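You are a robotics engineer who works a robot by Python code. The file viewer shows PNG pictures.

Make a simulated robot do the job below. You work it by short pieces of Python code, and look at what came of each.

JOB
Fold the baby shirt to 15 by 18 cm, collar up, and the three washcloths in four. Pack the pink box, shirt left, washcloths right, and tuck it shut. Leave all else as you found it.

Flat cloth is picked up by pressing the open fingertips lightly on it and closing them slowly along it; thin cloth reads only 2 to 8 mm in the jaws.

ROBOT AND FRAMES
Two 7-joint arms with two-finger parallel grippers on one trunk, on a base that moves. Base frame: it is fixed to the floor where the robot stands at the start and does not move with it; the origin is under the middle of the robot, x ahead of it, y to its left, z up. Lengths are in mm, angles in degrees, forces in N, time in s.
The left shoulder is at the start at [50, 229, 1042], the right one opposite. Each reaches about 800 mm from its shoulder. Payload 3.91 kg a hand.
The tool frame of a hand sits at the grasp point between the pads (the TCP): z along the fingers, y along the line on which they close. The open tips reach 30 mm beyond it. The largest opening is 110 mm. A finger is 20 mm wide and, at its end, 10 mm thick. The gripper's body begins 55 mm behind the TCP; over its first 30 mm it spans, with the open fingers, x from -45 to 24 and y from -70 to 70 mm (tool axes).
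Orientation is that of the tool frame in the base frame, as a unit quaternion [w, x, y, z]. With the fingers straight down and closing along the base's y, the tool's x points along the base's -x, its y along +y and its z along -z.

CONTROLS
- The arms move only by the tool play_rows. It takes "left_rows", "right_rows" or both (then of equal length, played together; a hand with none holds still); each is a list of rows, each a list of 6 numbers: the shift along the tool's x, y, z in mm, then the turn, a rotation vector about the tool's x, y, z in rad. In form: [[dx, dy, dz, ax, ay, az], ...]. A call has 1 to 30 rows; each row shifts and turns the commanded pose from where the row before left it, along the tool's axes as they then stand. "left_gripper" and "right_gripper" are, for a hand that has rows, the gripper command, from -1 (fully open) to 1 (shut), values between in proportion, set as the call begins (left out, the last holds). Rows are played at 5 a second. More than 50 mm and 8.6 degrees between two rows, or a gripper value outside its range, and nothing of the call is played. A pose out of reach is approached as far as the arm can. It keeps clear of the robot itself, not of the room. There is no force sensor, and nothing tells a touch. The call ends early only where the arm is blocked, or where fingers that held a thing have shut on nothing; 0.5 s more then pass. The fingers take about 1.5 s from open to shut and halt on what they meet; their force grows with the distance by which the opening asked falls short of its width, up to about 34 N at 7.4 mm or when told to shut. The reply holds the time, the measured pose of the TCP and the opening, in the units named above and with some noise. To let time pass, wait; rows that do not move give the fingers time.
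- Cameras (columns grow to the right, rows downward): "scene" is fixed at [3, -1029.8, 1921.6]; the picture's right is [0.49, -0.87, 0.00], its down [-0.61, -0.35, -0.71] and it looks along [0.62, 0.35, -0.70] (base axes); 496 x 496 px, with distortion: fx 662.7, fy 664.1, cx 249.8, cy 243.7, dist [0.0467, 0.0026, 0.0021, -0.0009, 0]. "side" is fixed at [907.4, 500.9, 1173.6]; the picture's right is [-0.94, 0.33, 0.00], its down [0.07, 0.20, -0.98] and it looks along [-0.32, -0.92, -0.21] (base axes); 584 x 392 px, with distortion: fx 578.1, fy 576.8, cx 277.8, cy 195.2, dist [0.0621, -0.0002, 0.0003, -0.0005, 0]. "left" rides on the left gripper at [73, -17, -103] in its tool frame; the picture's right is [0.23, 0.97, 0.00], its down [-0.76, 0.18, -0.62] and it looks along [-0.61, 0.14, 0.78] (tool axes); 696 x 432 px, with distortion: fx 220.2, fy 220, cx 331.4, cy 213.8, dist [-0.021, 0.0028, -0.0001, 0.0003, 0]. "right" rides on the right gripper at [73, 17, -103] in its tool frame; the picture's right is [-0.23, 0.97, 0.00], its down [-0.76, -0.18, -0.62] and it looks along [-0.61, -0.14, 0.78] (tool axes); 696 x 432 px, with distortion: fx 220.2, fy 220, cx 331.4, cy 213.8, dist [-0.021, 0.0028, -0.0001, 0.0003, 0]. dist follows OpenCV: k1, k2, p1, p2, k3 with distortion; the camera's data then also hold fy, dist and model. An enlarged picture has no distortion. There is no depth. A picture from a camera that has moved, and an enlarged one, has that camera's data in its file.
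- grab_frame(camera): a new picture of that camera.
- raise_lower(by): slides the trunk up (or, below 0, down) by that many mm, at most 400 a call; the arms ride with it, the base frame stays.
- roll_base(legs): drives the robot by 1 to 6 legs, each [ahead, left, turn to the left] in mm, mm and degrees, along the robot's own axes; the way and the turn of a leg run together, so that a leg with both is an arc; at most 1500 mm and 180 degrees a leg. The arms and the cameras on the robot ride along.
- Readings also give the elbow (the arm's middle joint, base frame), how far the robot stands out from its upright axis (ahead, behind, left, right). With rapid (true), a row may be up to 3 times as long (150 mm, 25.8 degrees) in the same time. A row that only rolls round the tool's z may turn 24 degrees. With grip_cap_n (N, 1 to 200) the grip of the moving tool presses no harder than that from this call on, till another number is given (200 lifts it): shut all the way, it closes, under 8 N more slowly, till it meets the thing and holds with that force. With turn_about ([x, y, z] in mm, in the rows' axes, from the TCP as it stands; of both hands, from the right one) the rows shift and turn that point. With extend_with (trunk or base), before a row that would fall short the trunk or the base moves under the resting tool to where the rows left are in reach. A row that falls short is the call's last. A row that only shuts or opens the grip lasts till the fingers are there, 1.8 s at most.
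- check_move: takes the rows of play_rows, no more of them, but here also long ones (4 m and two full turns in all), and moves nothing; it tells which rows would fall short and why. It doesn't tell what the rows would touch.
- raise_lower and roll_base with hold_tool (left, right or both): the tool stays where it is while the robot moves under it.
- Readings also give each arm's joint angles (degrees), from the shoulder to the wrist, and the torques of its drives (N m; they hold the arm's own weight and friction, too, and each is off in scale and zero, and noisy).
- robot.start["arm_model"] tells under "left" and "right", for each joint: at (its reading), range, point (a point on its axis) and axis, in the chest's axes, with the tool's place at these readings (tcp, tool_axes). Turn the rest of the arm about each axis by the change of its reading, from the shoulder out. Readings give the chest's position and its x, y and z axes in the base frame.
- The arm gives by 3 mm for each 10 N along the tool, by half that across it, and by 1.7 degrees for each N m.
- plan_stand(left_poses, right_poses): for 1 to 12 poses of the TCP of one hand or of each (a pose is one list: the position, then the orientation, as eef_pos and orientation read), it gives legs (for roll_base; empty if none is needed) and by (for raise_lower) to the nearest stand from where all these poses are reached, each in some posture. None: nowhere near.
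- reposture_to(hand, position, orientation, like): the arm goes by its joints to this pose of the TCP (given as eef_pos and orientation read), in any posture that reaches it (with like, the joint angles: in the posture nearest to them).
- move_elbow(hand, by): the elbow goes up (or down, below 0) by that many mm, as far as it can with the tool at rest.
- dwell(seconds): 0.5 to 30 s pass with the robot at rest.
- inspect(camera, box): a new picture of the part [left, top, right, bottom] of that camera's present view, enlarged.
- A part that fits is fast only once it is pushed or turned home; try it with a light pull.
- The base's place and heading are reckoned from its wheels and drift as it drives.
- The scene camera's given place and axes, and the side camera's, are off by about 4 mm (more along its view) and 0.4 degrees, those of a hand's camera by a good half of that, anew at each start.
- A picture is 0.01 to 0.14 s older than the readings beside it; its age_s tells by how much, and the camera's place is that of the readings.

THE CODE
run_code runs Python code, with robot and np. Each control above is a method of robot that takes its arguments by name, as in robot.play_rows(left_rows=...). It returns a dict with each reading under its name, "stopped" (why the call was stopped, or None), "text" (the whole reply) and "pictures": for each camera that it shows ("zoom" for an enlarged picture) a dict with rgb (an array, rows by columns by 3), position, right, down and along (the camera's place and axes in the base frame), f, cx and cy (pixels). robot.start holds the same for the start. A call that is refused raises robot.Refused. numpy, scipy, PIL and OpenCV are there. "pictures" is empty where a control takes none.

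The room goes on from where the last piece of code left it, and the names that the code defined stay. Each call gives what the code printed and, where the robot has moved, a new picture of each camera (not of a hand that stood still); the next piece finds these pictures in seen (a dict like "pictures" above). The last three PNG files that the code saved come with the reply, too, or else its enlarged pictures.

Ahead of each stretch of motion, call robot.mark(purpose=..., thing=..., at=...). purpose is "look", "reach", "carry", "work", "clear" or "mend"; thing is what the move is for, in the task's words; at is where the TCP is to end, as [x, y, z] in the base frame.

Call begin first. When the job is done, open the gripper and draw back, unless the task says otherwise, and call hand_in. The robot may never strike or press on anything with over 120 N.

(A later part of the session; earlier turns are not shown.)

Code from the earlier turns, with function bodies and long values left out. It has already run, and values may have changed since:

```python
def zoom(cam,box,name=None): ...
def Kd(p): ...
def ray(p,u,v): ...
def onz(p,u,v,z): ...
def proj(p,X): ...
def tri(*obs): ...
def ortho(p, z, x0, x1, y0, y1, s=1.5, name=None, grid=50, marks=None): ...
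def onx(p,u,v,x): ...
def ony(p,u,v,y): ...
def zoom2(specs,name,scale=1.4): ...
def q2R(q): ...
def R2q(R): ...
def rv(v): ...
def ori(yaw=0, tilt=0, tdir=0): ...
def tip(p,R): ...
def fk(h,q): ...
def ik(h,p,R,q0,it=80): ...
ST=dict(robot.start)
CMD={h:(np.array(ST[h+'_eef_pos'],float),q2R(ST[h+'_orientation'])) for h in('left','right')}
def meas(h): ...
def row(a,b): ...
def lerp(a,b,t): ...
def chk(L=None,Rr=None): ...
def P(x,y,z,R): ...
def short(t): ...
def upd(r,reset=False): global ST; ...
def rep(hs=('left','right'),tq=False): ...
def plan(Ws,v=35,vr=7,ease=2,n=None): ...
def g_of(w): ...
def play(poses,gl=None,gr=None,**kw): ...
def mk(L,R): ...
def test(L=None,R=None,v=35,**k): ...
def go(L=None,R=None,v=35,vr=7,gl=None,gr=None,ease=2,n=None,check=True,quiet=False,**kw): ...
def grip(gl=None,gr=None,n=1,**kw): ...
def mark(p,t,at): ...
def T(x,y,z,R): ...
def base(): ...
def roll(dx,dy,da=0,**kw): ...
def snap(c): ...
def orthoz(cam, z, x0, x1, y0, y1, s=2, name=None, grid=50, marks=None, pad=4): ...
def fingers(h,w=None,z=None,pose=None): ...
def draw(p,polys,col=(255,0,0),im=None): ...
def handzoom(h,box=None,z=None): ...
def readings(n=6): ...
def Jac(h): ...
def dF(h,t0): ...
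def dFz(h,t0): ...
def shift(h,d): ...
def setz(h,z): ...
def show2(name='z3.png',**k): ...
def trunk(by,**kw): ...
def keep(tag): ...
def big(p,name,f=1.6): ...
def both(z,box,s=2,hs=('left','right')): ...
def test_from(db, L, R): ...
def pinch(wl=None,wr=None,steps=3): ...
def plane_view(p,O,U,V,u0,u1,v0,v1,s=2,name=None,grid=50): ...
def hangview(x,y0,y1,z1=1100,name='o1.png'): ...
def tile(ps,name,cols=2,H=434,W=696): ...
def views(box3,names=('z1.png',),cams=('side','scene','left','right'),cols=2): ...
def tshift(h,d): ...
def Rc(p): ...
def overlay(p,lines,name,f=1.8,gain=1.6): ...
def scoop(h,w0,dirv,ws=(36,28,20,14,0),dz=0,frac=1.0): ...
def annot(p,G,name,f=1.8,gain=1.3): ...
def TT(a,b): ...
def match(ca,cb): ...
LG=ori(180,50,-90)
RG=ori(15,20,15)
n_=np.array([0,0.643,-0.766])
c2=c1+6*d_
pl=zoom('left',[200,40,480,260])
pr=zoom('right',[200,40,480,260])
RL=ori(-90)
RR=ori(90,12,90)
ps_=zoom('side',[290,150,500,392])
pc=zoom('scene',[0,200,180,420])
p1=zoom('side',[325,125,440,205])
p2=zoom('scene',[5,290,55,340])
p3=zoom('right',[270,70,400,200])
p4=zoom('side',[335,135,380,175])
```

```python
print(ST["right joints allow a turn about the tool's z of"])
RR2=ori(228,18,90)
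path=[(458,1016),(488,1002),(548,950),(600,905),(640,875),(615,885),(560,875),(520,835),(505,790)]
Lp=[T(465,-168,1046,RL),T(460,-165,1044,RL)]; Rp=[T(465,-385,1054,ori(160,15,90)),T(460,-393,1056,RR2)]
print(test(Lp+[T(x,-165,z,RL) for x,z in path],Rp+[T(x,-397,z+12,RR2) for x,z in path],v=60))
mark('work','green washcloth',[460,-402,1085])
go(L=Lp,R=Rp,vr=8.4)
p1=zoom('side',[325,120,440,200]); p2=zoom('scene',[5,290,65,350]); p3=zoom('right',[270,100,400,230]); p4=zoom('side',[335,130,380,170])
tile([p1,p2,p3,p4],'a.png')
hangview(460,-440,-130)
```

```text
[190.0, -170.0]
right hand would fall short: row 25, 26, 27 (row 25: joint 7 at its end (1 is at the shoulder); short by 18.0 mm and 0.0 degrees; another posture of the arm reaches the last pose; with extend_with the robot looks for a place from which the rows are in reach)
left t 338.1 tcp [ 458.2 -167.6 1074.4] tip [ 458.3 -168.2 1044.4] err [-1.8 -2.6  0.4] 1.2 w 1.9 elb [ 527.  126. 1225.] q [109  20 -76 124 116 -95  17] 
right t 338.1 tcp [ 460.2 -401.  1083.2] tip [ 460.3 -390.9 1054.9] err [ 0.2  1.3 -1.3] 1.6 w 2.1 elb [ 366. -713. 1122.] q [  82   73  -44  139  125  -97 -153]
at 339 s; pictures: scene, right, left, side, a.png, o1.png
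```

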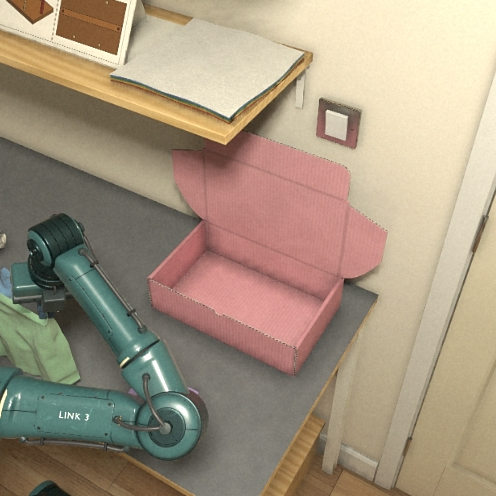

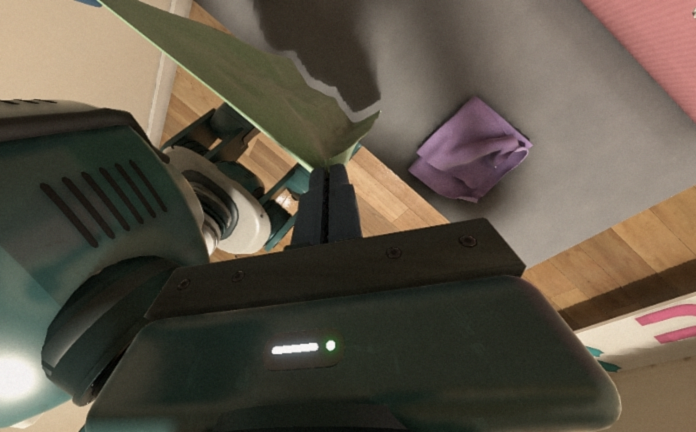

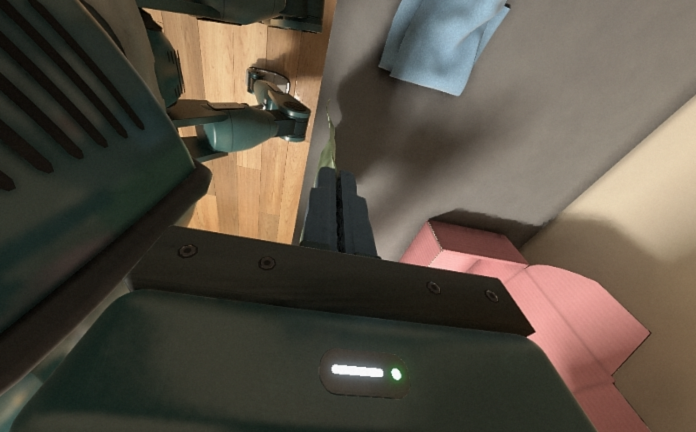

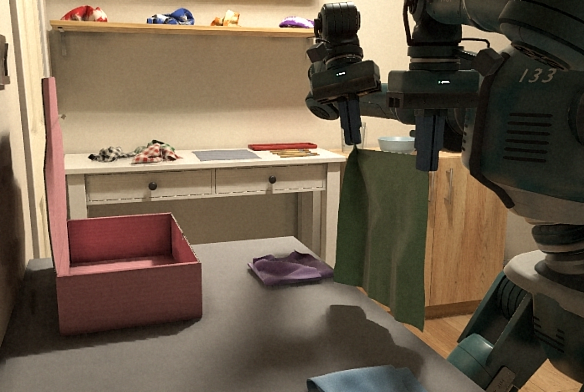

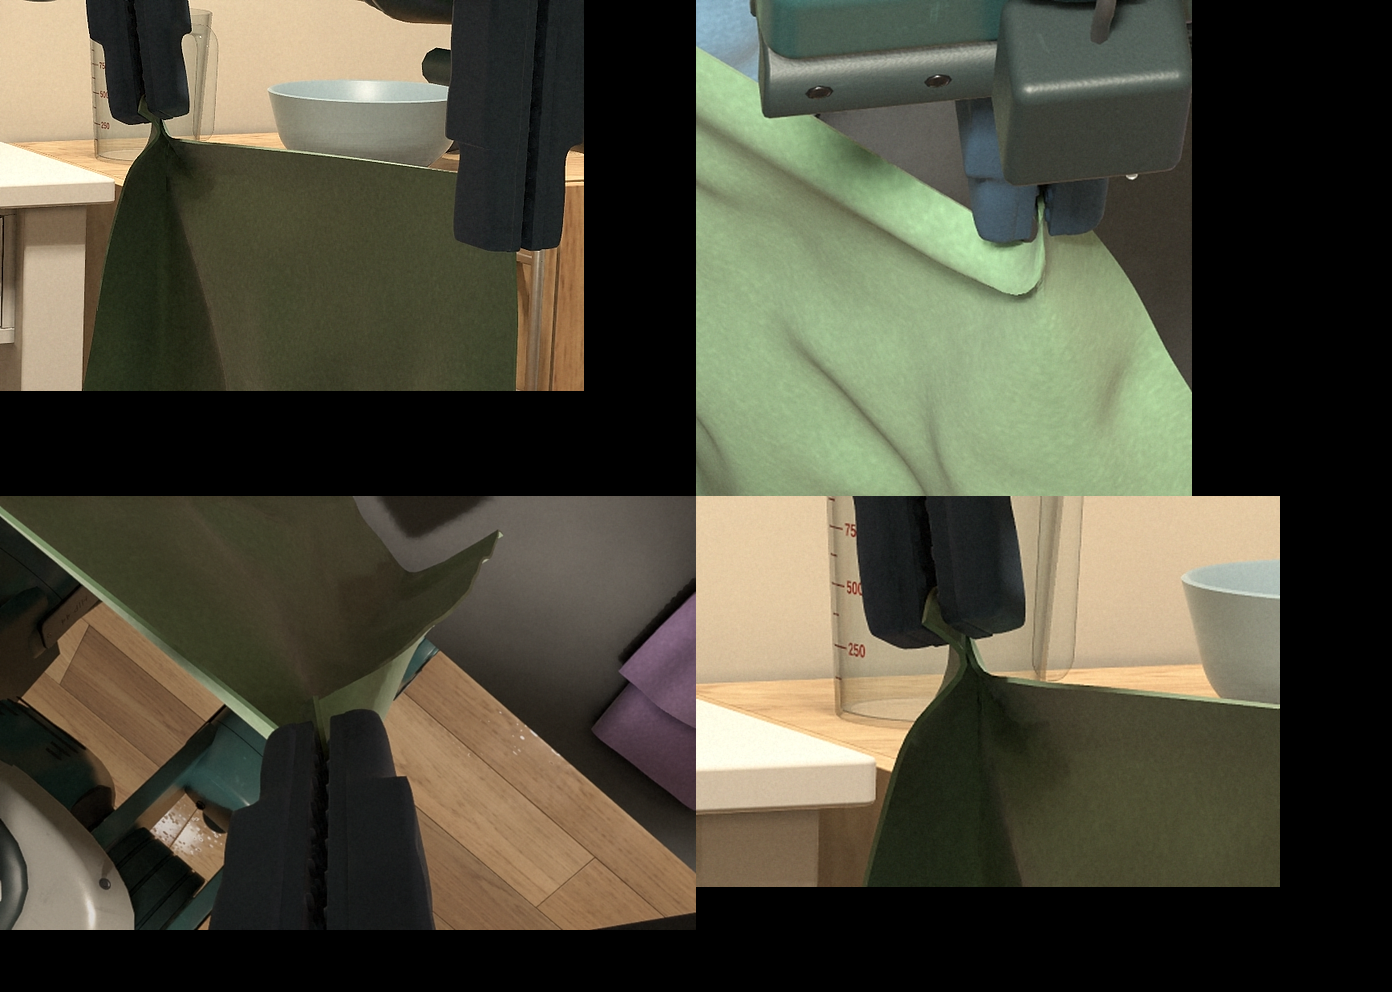

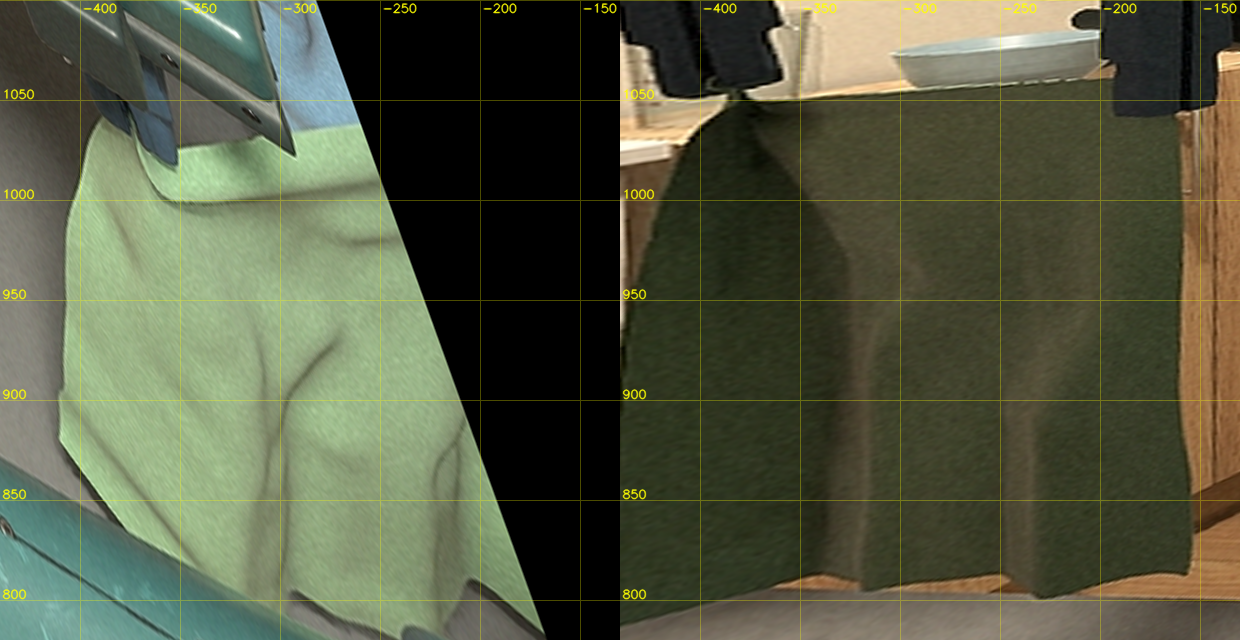

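```python
RR2=ori(180,20,90)
print(test([T(x,-165,z,RL) for x,z in path],[T(x,-388,z+16,RR2) for x,z in path],v=60)[:200])
mark('work','green washcloth',[460,-398,1066])
go(L=[T(460,-166,1024,RL)],R=[T(460,-388,1040,RR2)],vr=8.4)
p1=zoom('side',[315,130,450,340]); p2=zoom('scene',[0,280,110,400]); p3=zoom('right',[170,40,420,230]); p4=zoom('left',[250,60,400,210])
tile([p1,p2,p3,p4],'a.png')
hangview(460,-440,-130)
```

```text
every row is in reach
left t 341.2 tcp [ 458.5 -165.3 1053.6] tip [ 458.6 -165.4 1023.6] err [-1.5  0.7 -0.4] 0.4 w 1.9 elb [ 531.  125. 1215.] q [108  20 -79 126 113 -94  18] 
right t 341.2 tcp [ 459.9 -400.2 1066.6] tip [ 459.8 -389.7 1038.5] err [-0.1 -1.9 -1.6] 0.5 w 1.9 elb [ 351. -719. 1122.] q [  82   76  -48  141  123  -93 -108]
at 342 s; pictures: scene, right, left, side, a.png, o1.png
```

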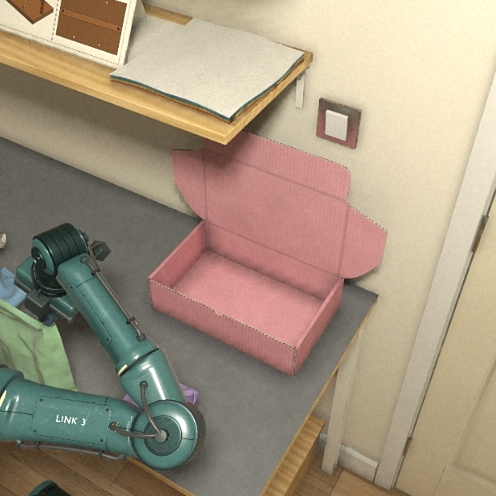

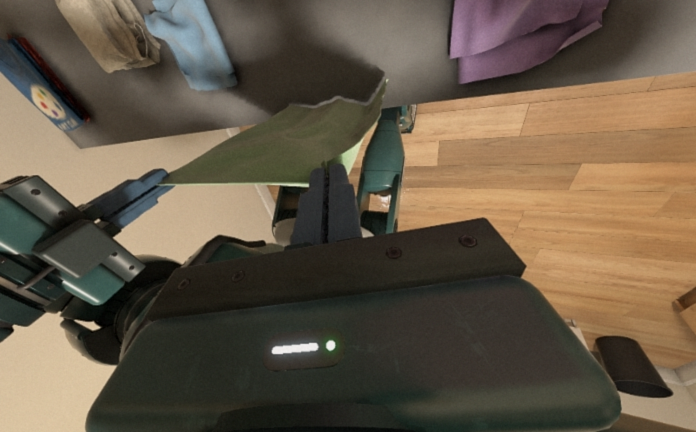

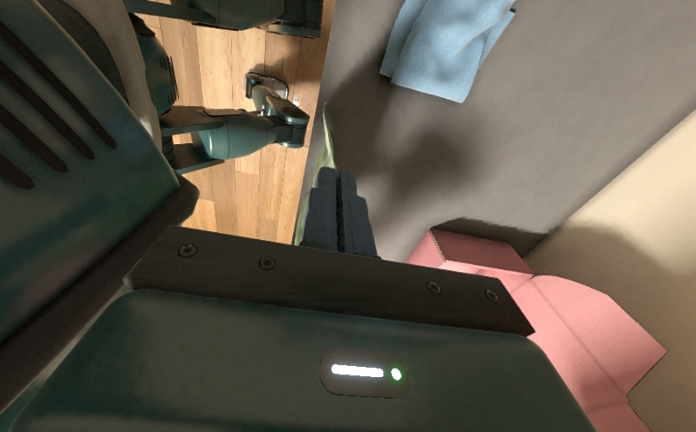

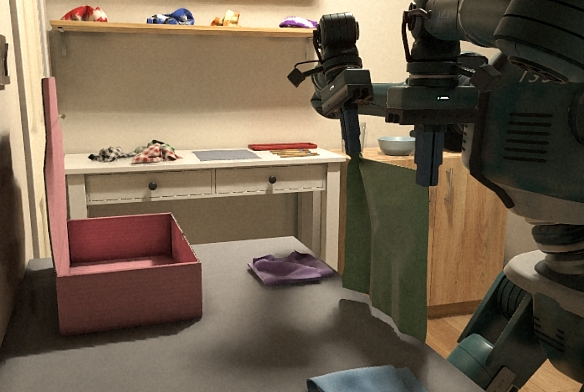

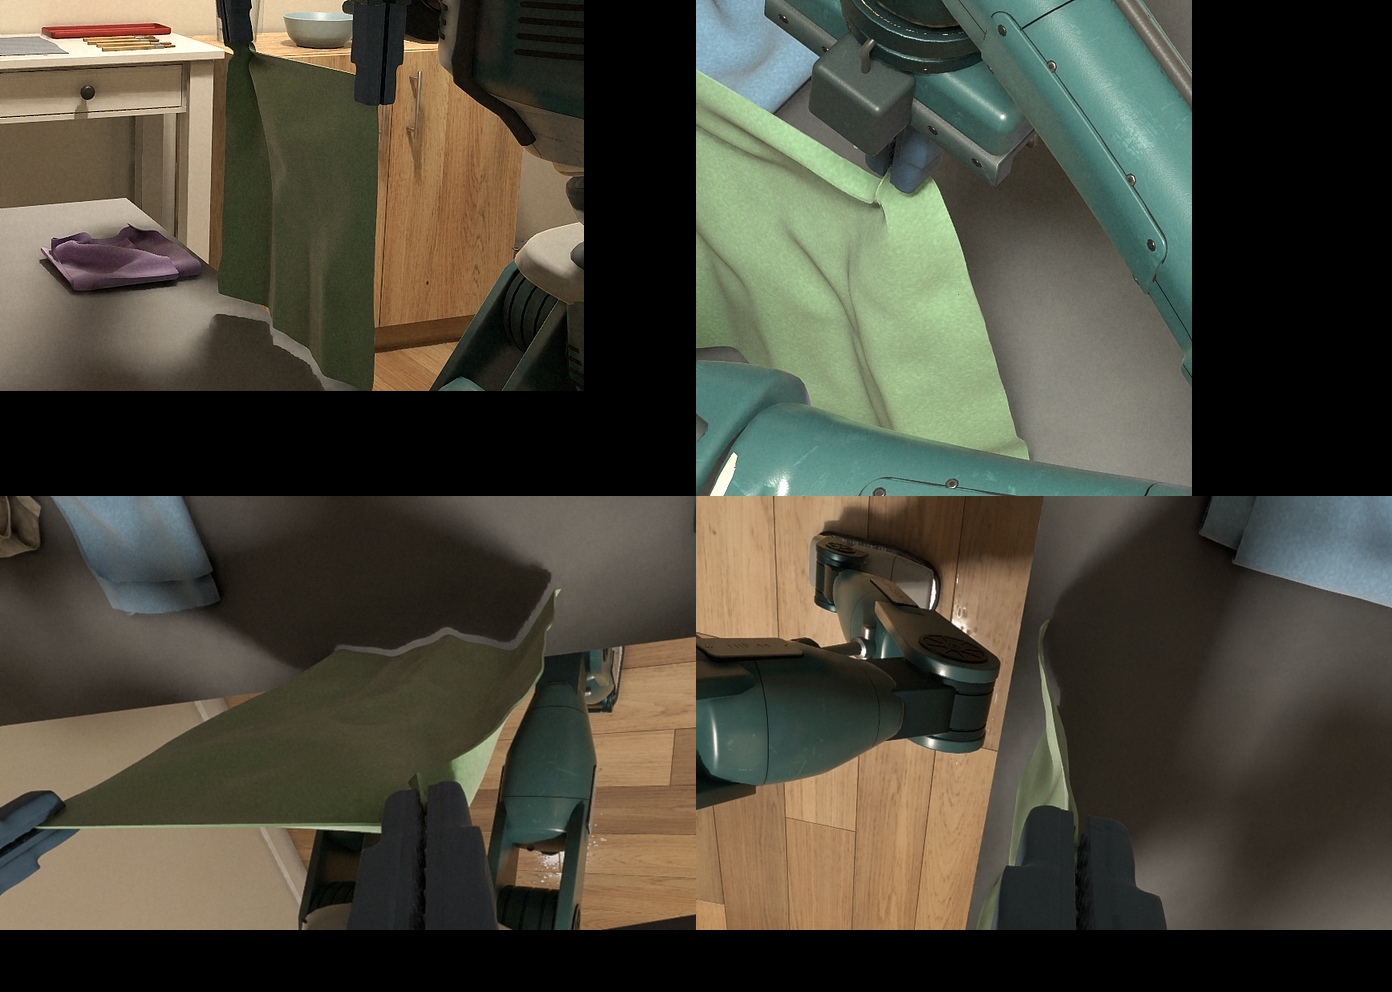

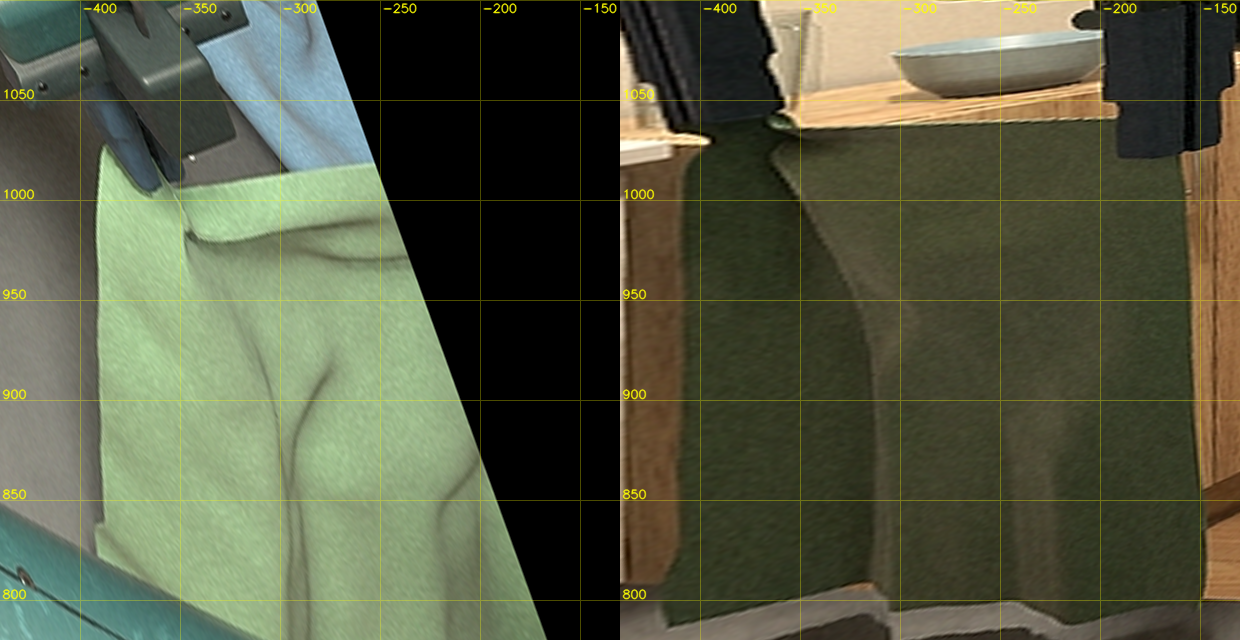

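```python
path=[(470,1012),(495,998),(550,952),(605,906),(632,884)]
mark('work','green washcloth',[632,-166,914])
go(L=[T(x,-166,z,RL) for x,z in path],R=[T(x+2,-388,z+16,RR2) for x,z in path],v=26)
both(783,(430,700,-450,-120),2.4)
p=zoom('side',[200,230,440,392]); big(p,'b.png',1.3)
```

```text
left t 344.2 tcp [ 631.1 -165.2  913.6] tip [ 631.2 -165.2  883.6] err [-0.9  0.8 -0.4] 0.4 w 1.9 elb [ 547.  123. 1126.] q [ 91  19 -94  98  90 -86 -13] 
right t 344.2 tcp [ 634.1 -399.1  926.2] tip [ 634.  -388.8  898. ] err [ 0.1 -0.8 -2. ] 0.4 w 1.9 elb [ 425. -676. 1061.] q [  67   59  -65  110   94  -84 -131]
at 344 s; pictures: scene, right, left, side, o1.png, o2.png, b.png
```

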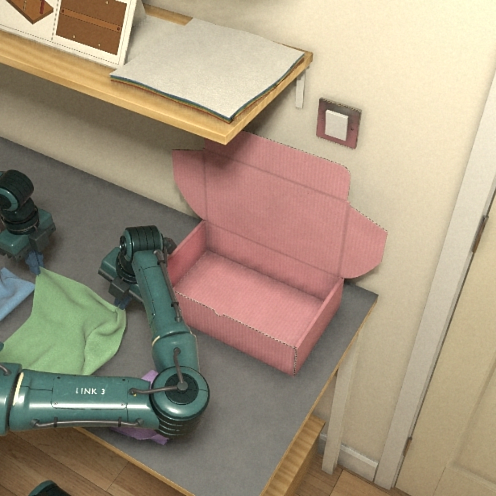

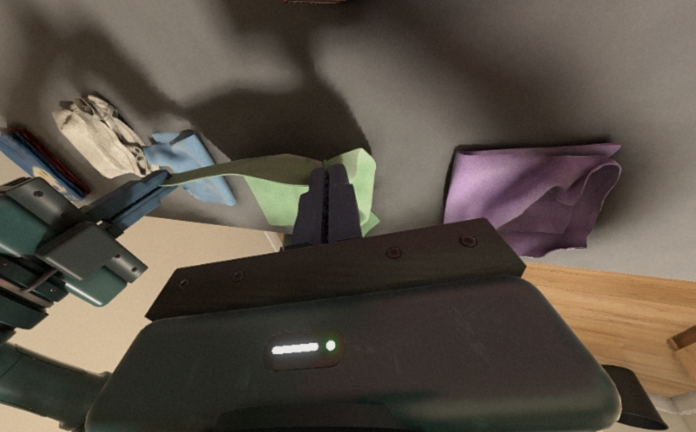

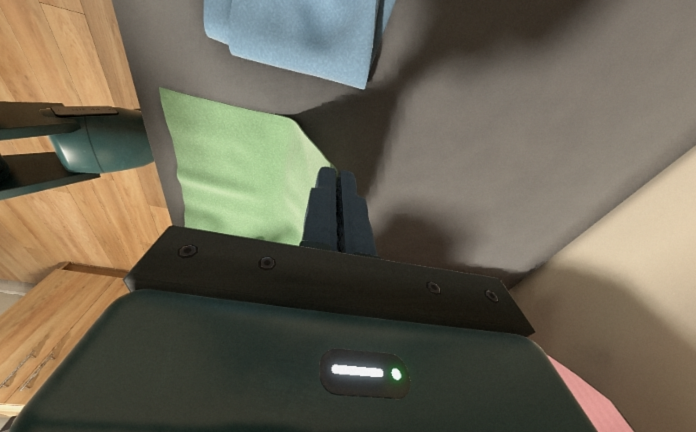

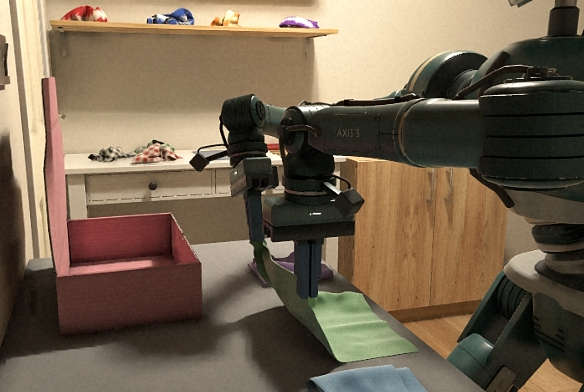

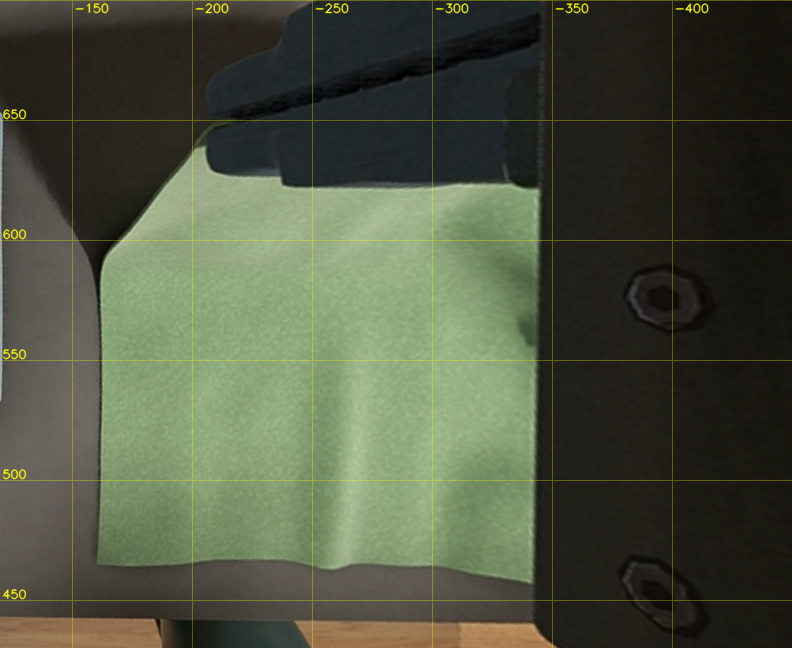

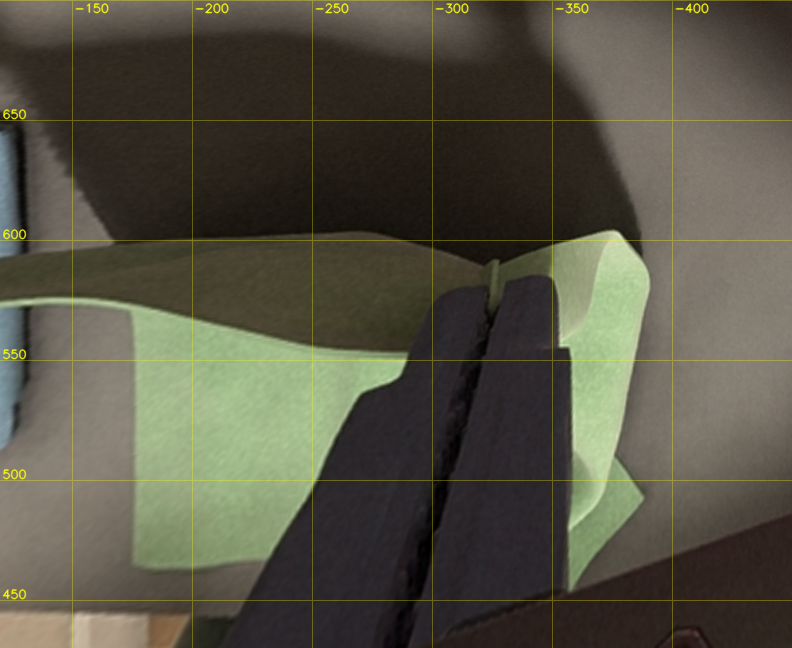

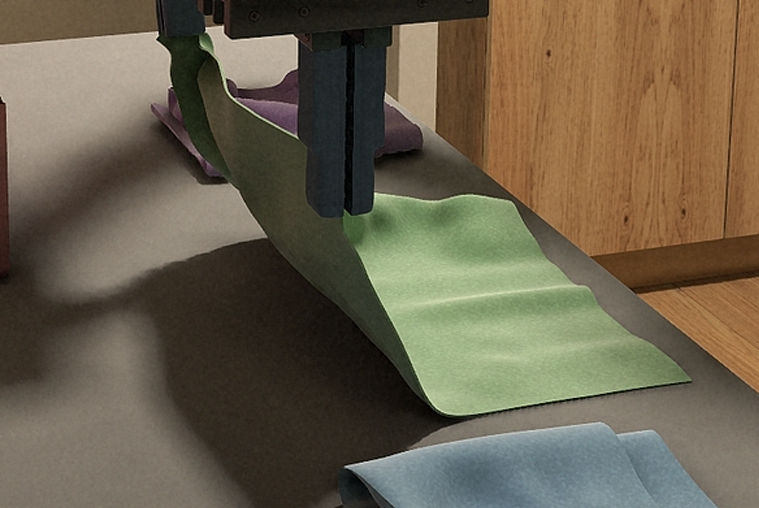

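```python
p2=zoom('scene',[20,290,140,400]); p3=zoom('right',[320,135,410,245]); p4=zoom('side',[290,275,400,349])
tile([p2,p3,p4],'a.png')
orthoz('scene',783,430,700,-450,-120,2.4,'b.png')
```

```text
at 344 s; pictures: a.png, b.png
```

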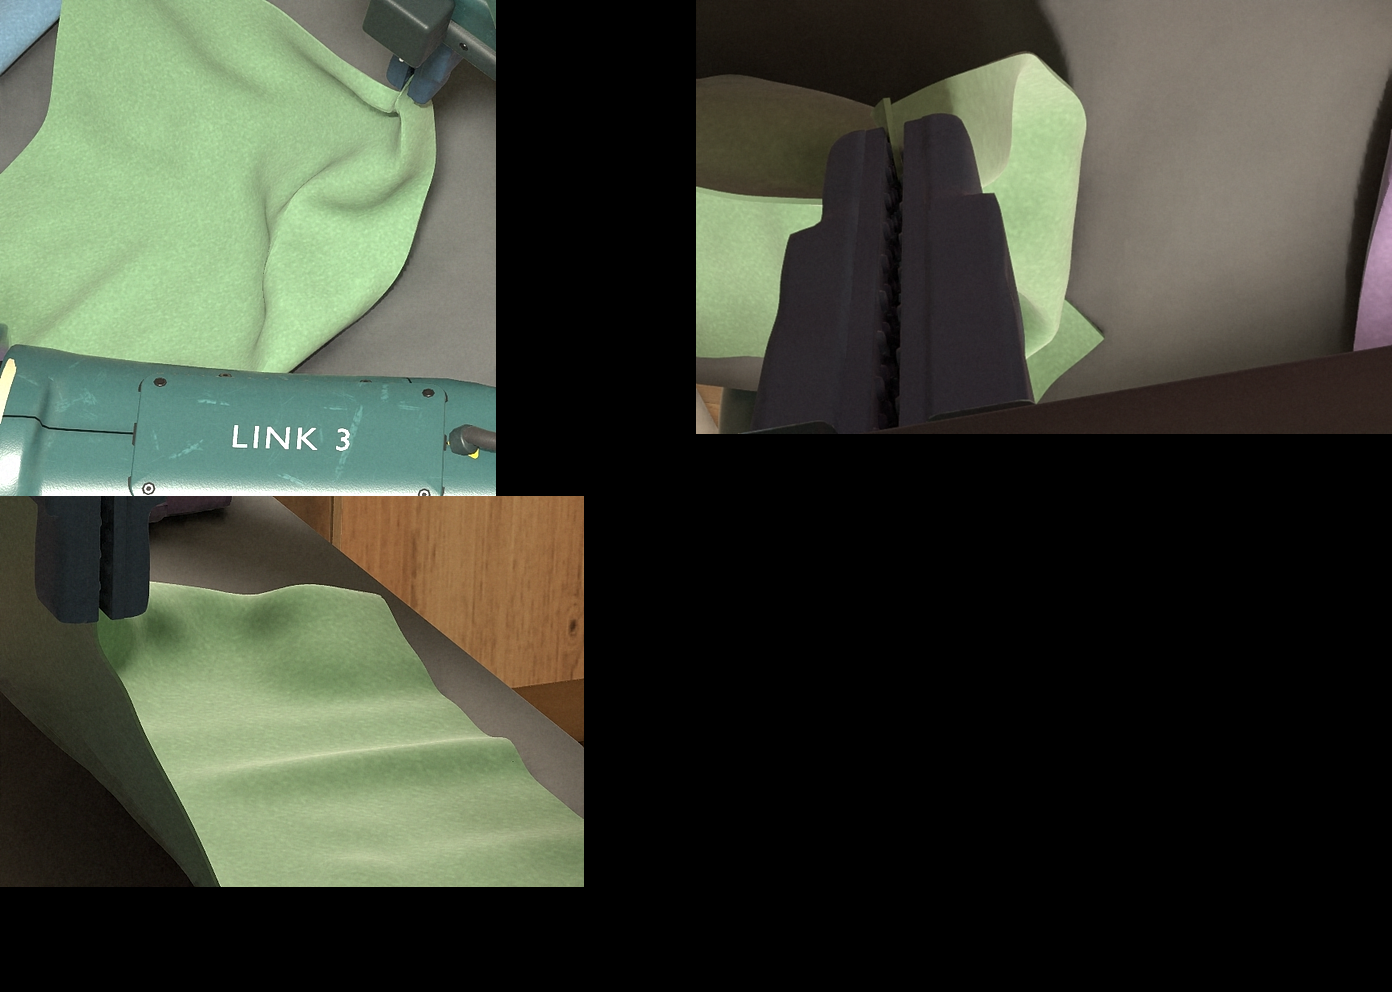

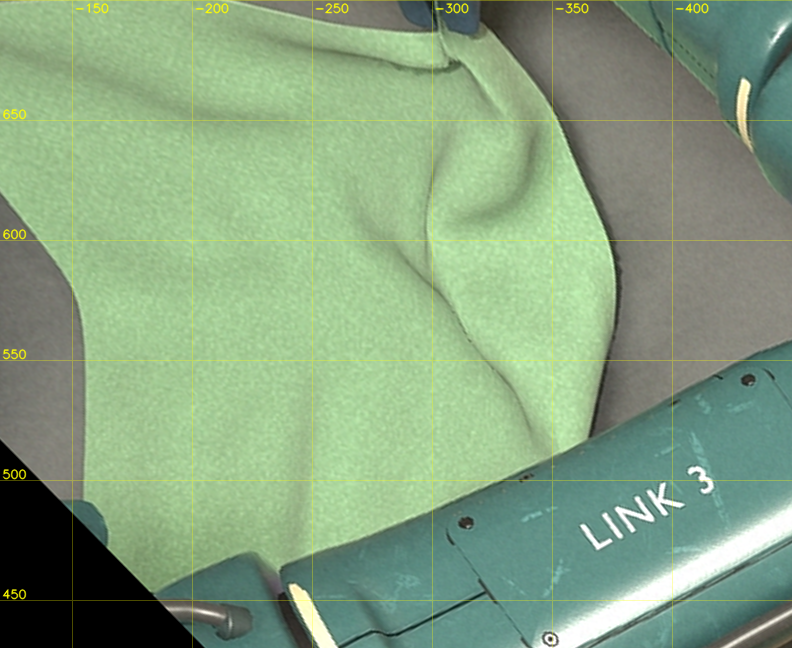

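```python
RR3=ori(120,20,90)
mark('mend','green washcloth',[575,-170,1025])
go(L=[T(605,-168,945,RL),T(572,-172,996,RL)],R=[T(609,-390,961,ori(150,20,90)),T(578,-394,1012,RR3)],v=26,vr=8)
both(783,(430,700,-450,-120),2.4,hs=('right',))
p2=zoom('scene',[0,270,140,410]); p3=zoom('right',[230,40,450,230]); p4=zoom('side',[260,160,460,370])
tile([p2,p3,p4],'a.png')
```

```text
left t 346.6 tcp [ 570.2 -171.1 1026.1] tip [ 570.3 -171.1  996.1] err [-1.8  0.9  0.1] 0.3 w 1.9 elb [ 539.  127. 1184.] q [102  20 -85 108 103 -95  -2] 
right t 346.6 tcp [ 577.  -406.3 1038.9] tip [ 576.8 -395.9 1010.7] err [-1.  -2.  -1.3] 0.5 w 1.9 elb [ 407. -694. 1108.] q [ 81  65 -60 120 109 -94 -61]
at 347 s; pictures: scene, right, left, side, o1.png, a.png
```

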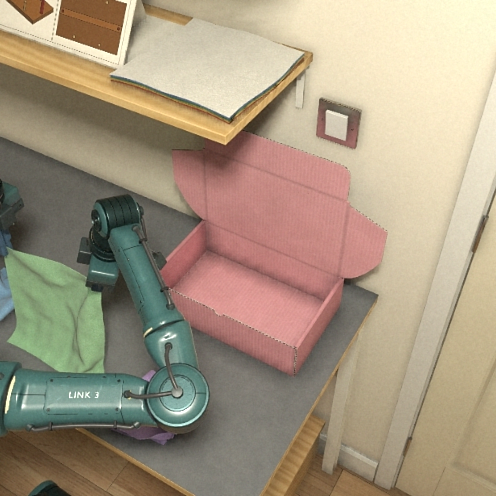

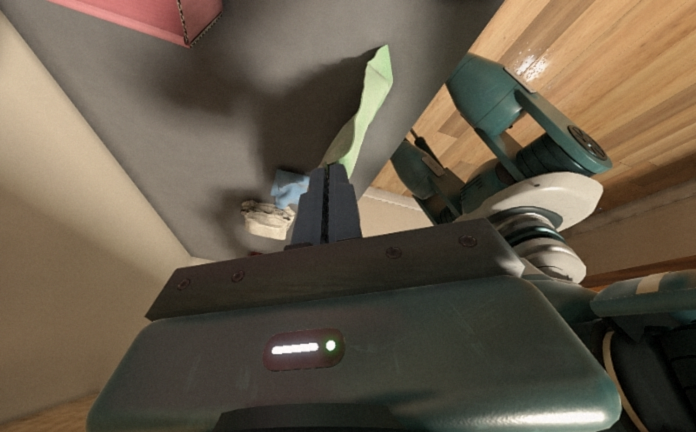

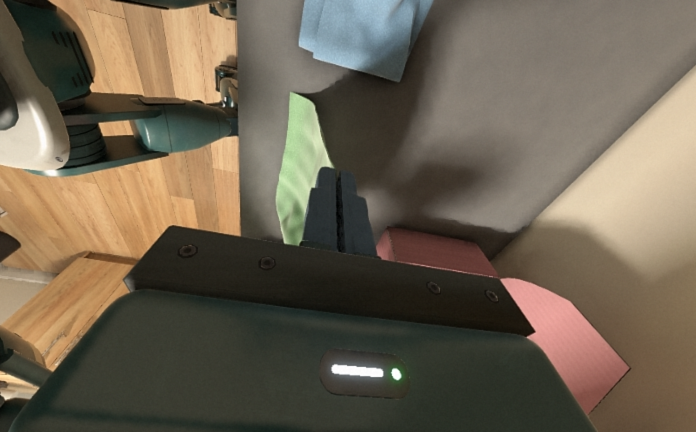

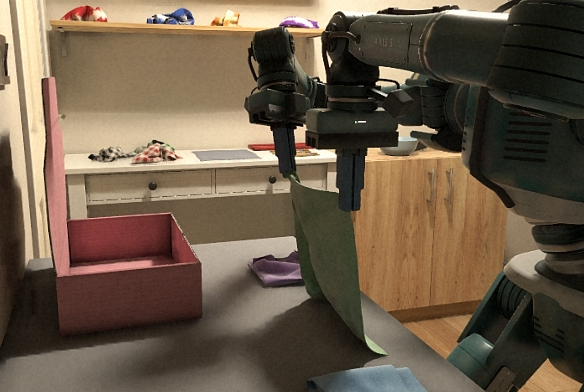

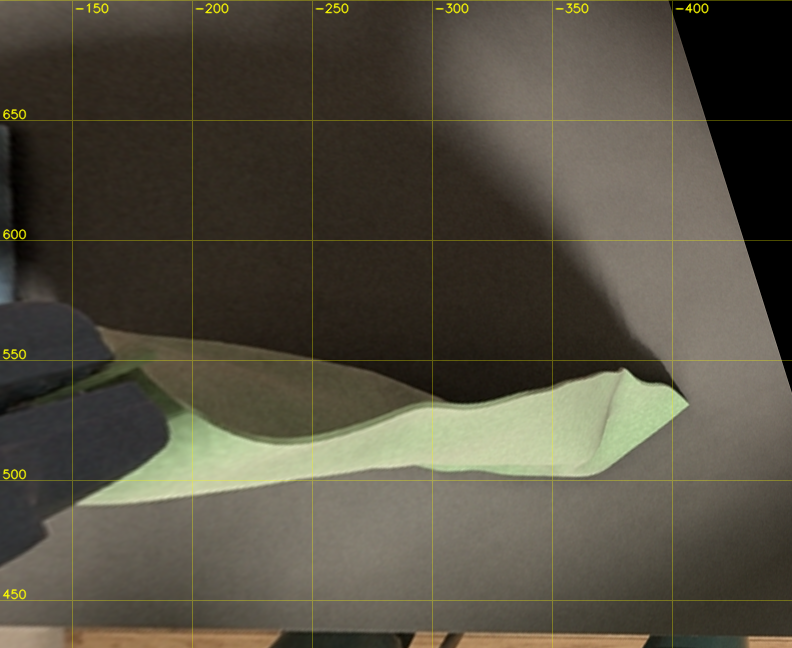

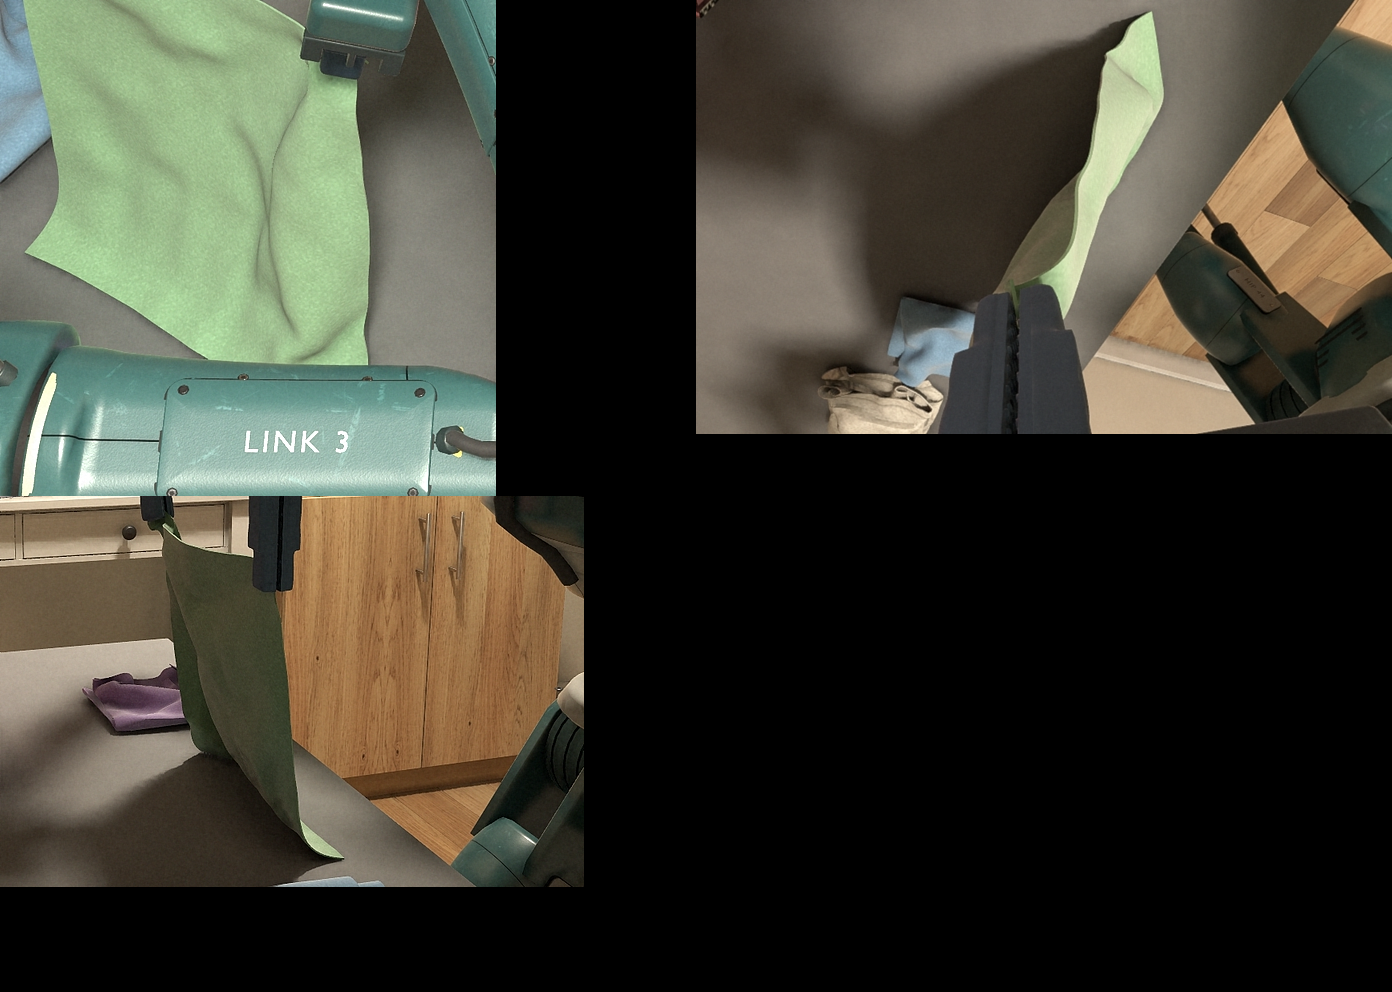

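```python
mark('work','green washcloth',[680,-170,935])
go(L=[T(612,-170,985,RL),T(660,-168,950,RL),T(680,-167,905,RL)],R=[T(614,-393,998,RR3),T(660,-391,961,RR3),T(680,-390,917,RR3)],v=24)
both(783,(470,740,-450,-120),2.4)
p2=zoom('scene',[20,270,160,410]); p3=zoom('right',[230,40,450,230]); p4=zoom('side',[220,230,420,370])
tile([p2,p3,p4],'a.png')
```

```text
left t 349.0 tcp [ 679.2 -167.3  935.1] tip [ 679.4 -167.3  905.1] err [-0.8 -0.3  0.1] 0.5 w 1.9 elb [ 551.  105. 1133.] q [ 92  16 -92  86  92 -88 -21] 
right t 349.0 tcp [ 680.  -401.3  943.8] tip [ 680.  -390.9  915.7] err [ 0.  -1.  -1.4] 0.3 w 1.9 elb [ 453. -658. 1072.] q [ 73  53 -68  99  96 -86 -76]
at 349 s; pictures: scene, right, left, side, o1.png, o2.png, a.png
```

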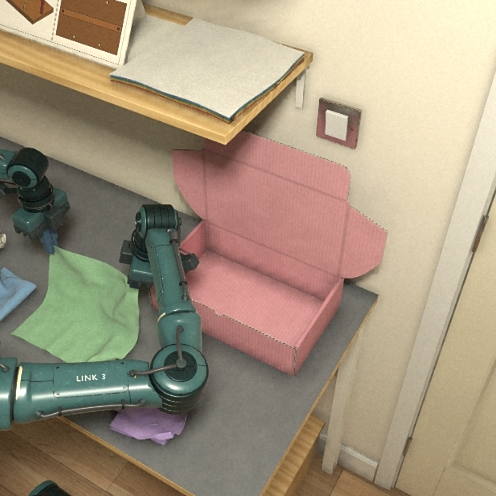

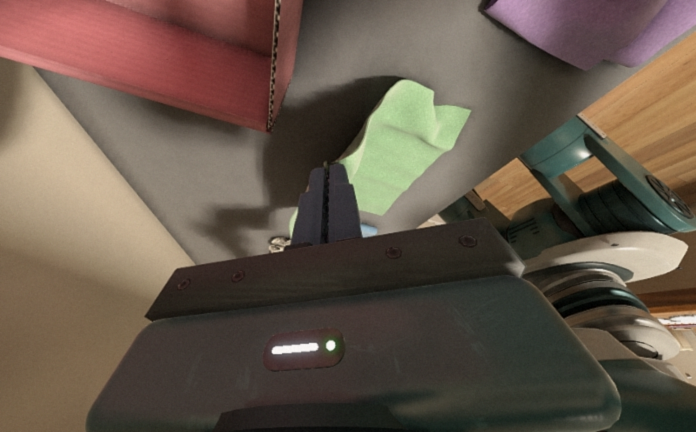

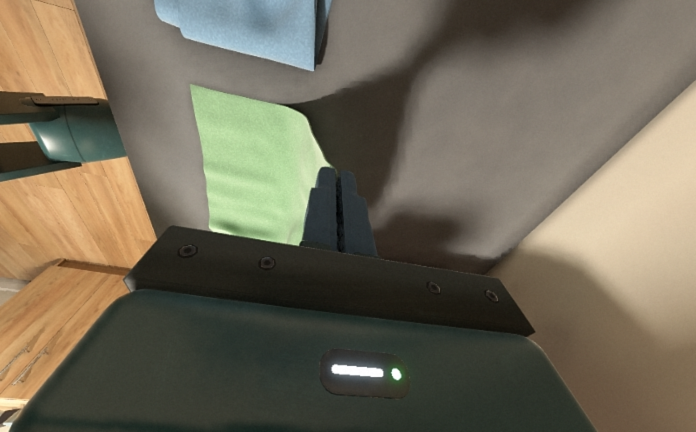

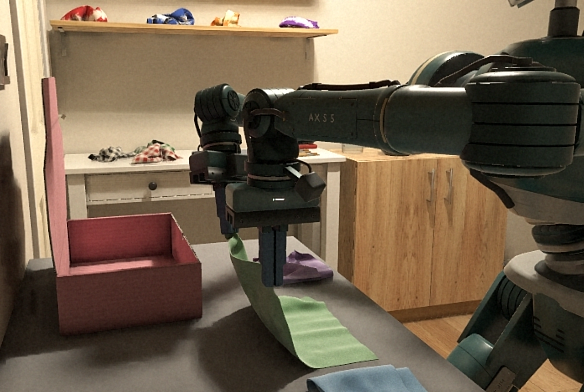

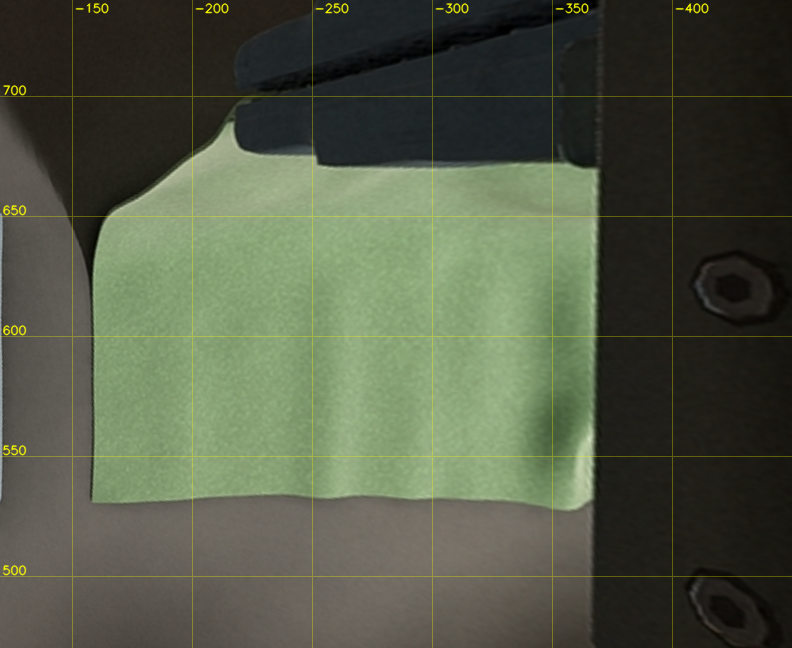

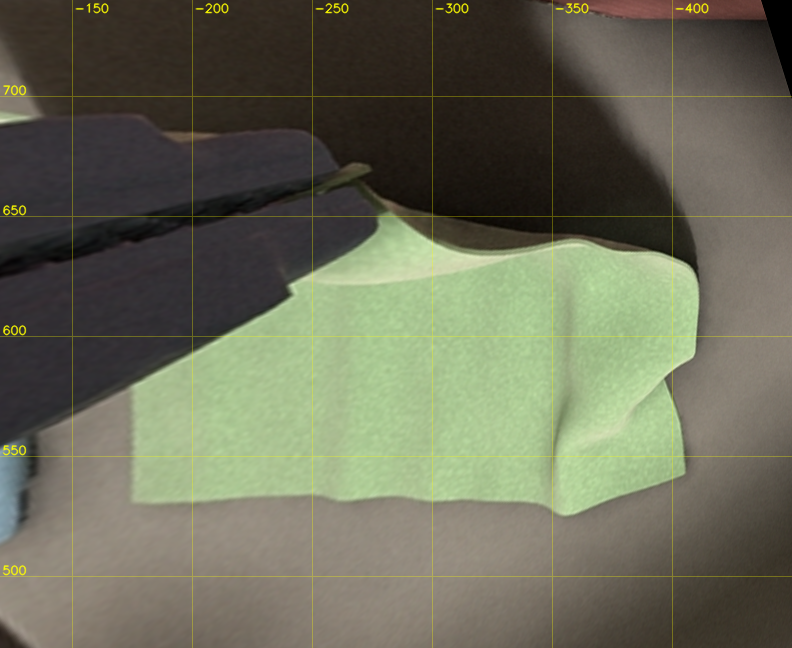

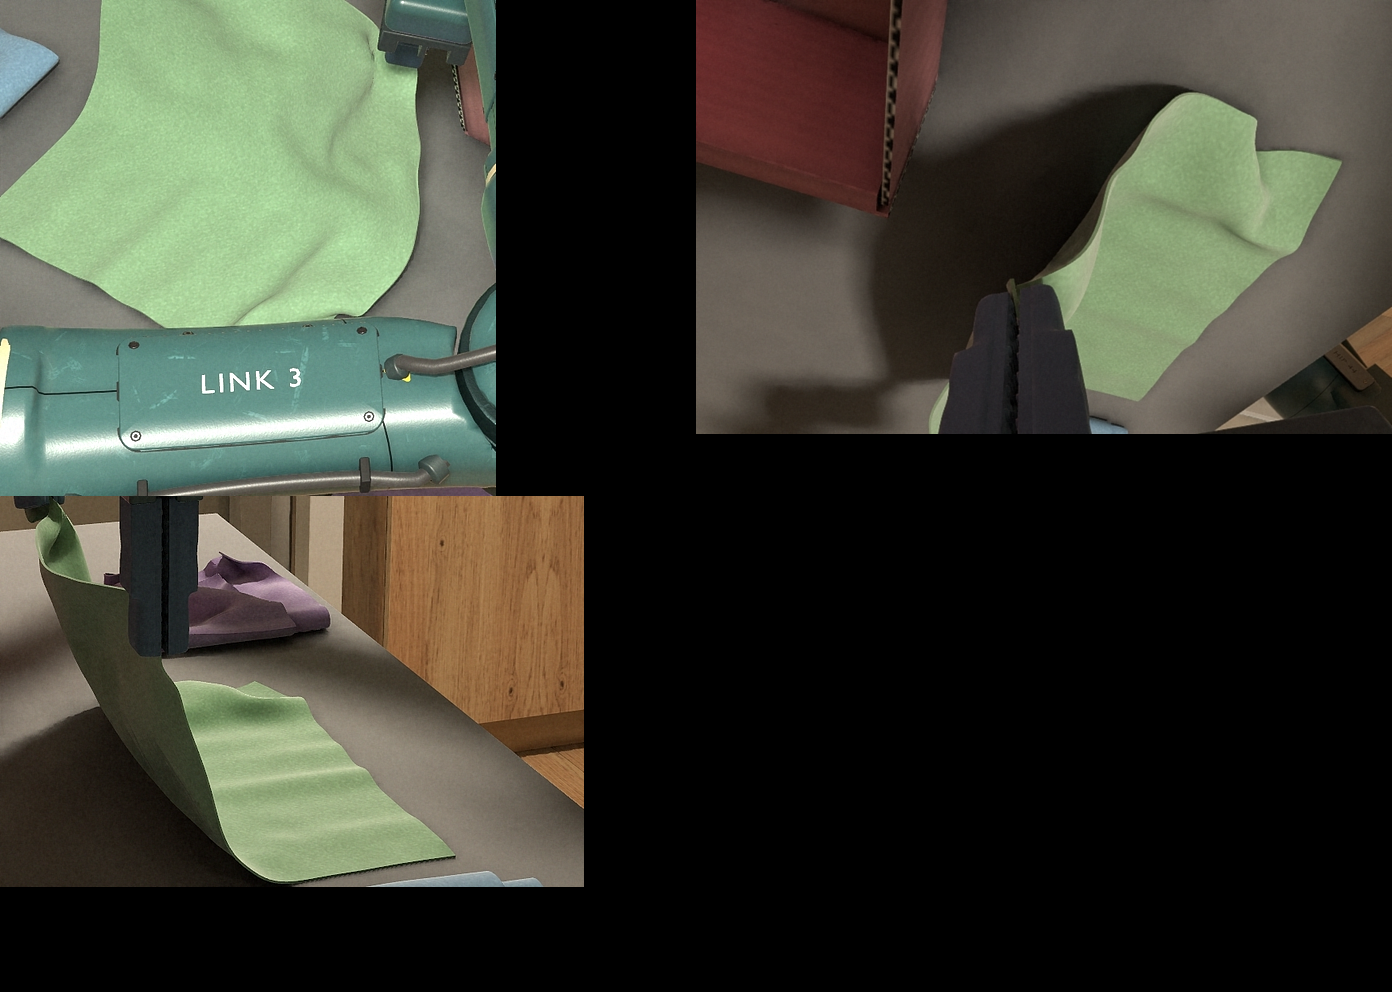

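```python
RLe=ori(-90,28,0); RRe=ori(120,25,70)
mark('work','green washcloth',[548,-166,828])
go(L=[T(668,-167,880,RL),T(615,-167,866,ori(-90,10,0)),T(578,-166,836,ori(-90,22,0)),T(563,-166,802,RLe)],
   R=[T(668,-391,893,RR3),T(607,-392,877,RR3),T(567,-393,841,RRe),T(551,-393,805,RRe)],v=26)
both(786,(470,740,-450,-120),2.4)
p2=zoom('scene',[0,280,140,410]); p3=zoom('right',[230,60,450,230]); p4=zoom('side',[240,260,420,380])
tile([p2,p3,p4],'a.png')
```

```text
left t 351.3 tcp [ 547.8 -165.7  828.3] tip [ 561.9 -165.8  801.8] err [-1.1  0.3 -0.2] 0.3 w 1.9 elb [ 549.  106. 1088.] q [  85   16 -113  125   45  -85   27] 
right t 351.3 tcp [ 546.1 -405.7  830.5] tip [ 550.2 -393.6  803.4] err [-0.6 -0.8 -1.7] 0.6 w 1.9 elb [ 341. -716. 1063.] q [ 51  75 -74 130  76 -56 -67]
at 351 s; pictures: scene, right, left, side, o1.png, o2.png, a.png
```

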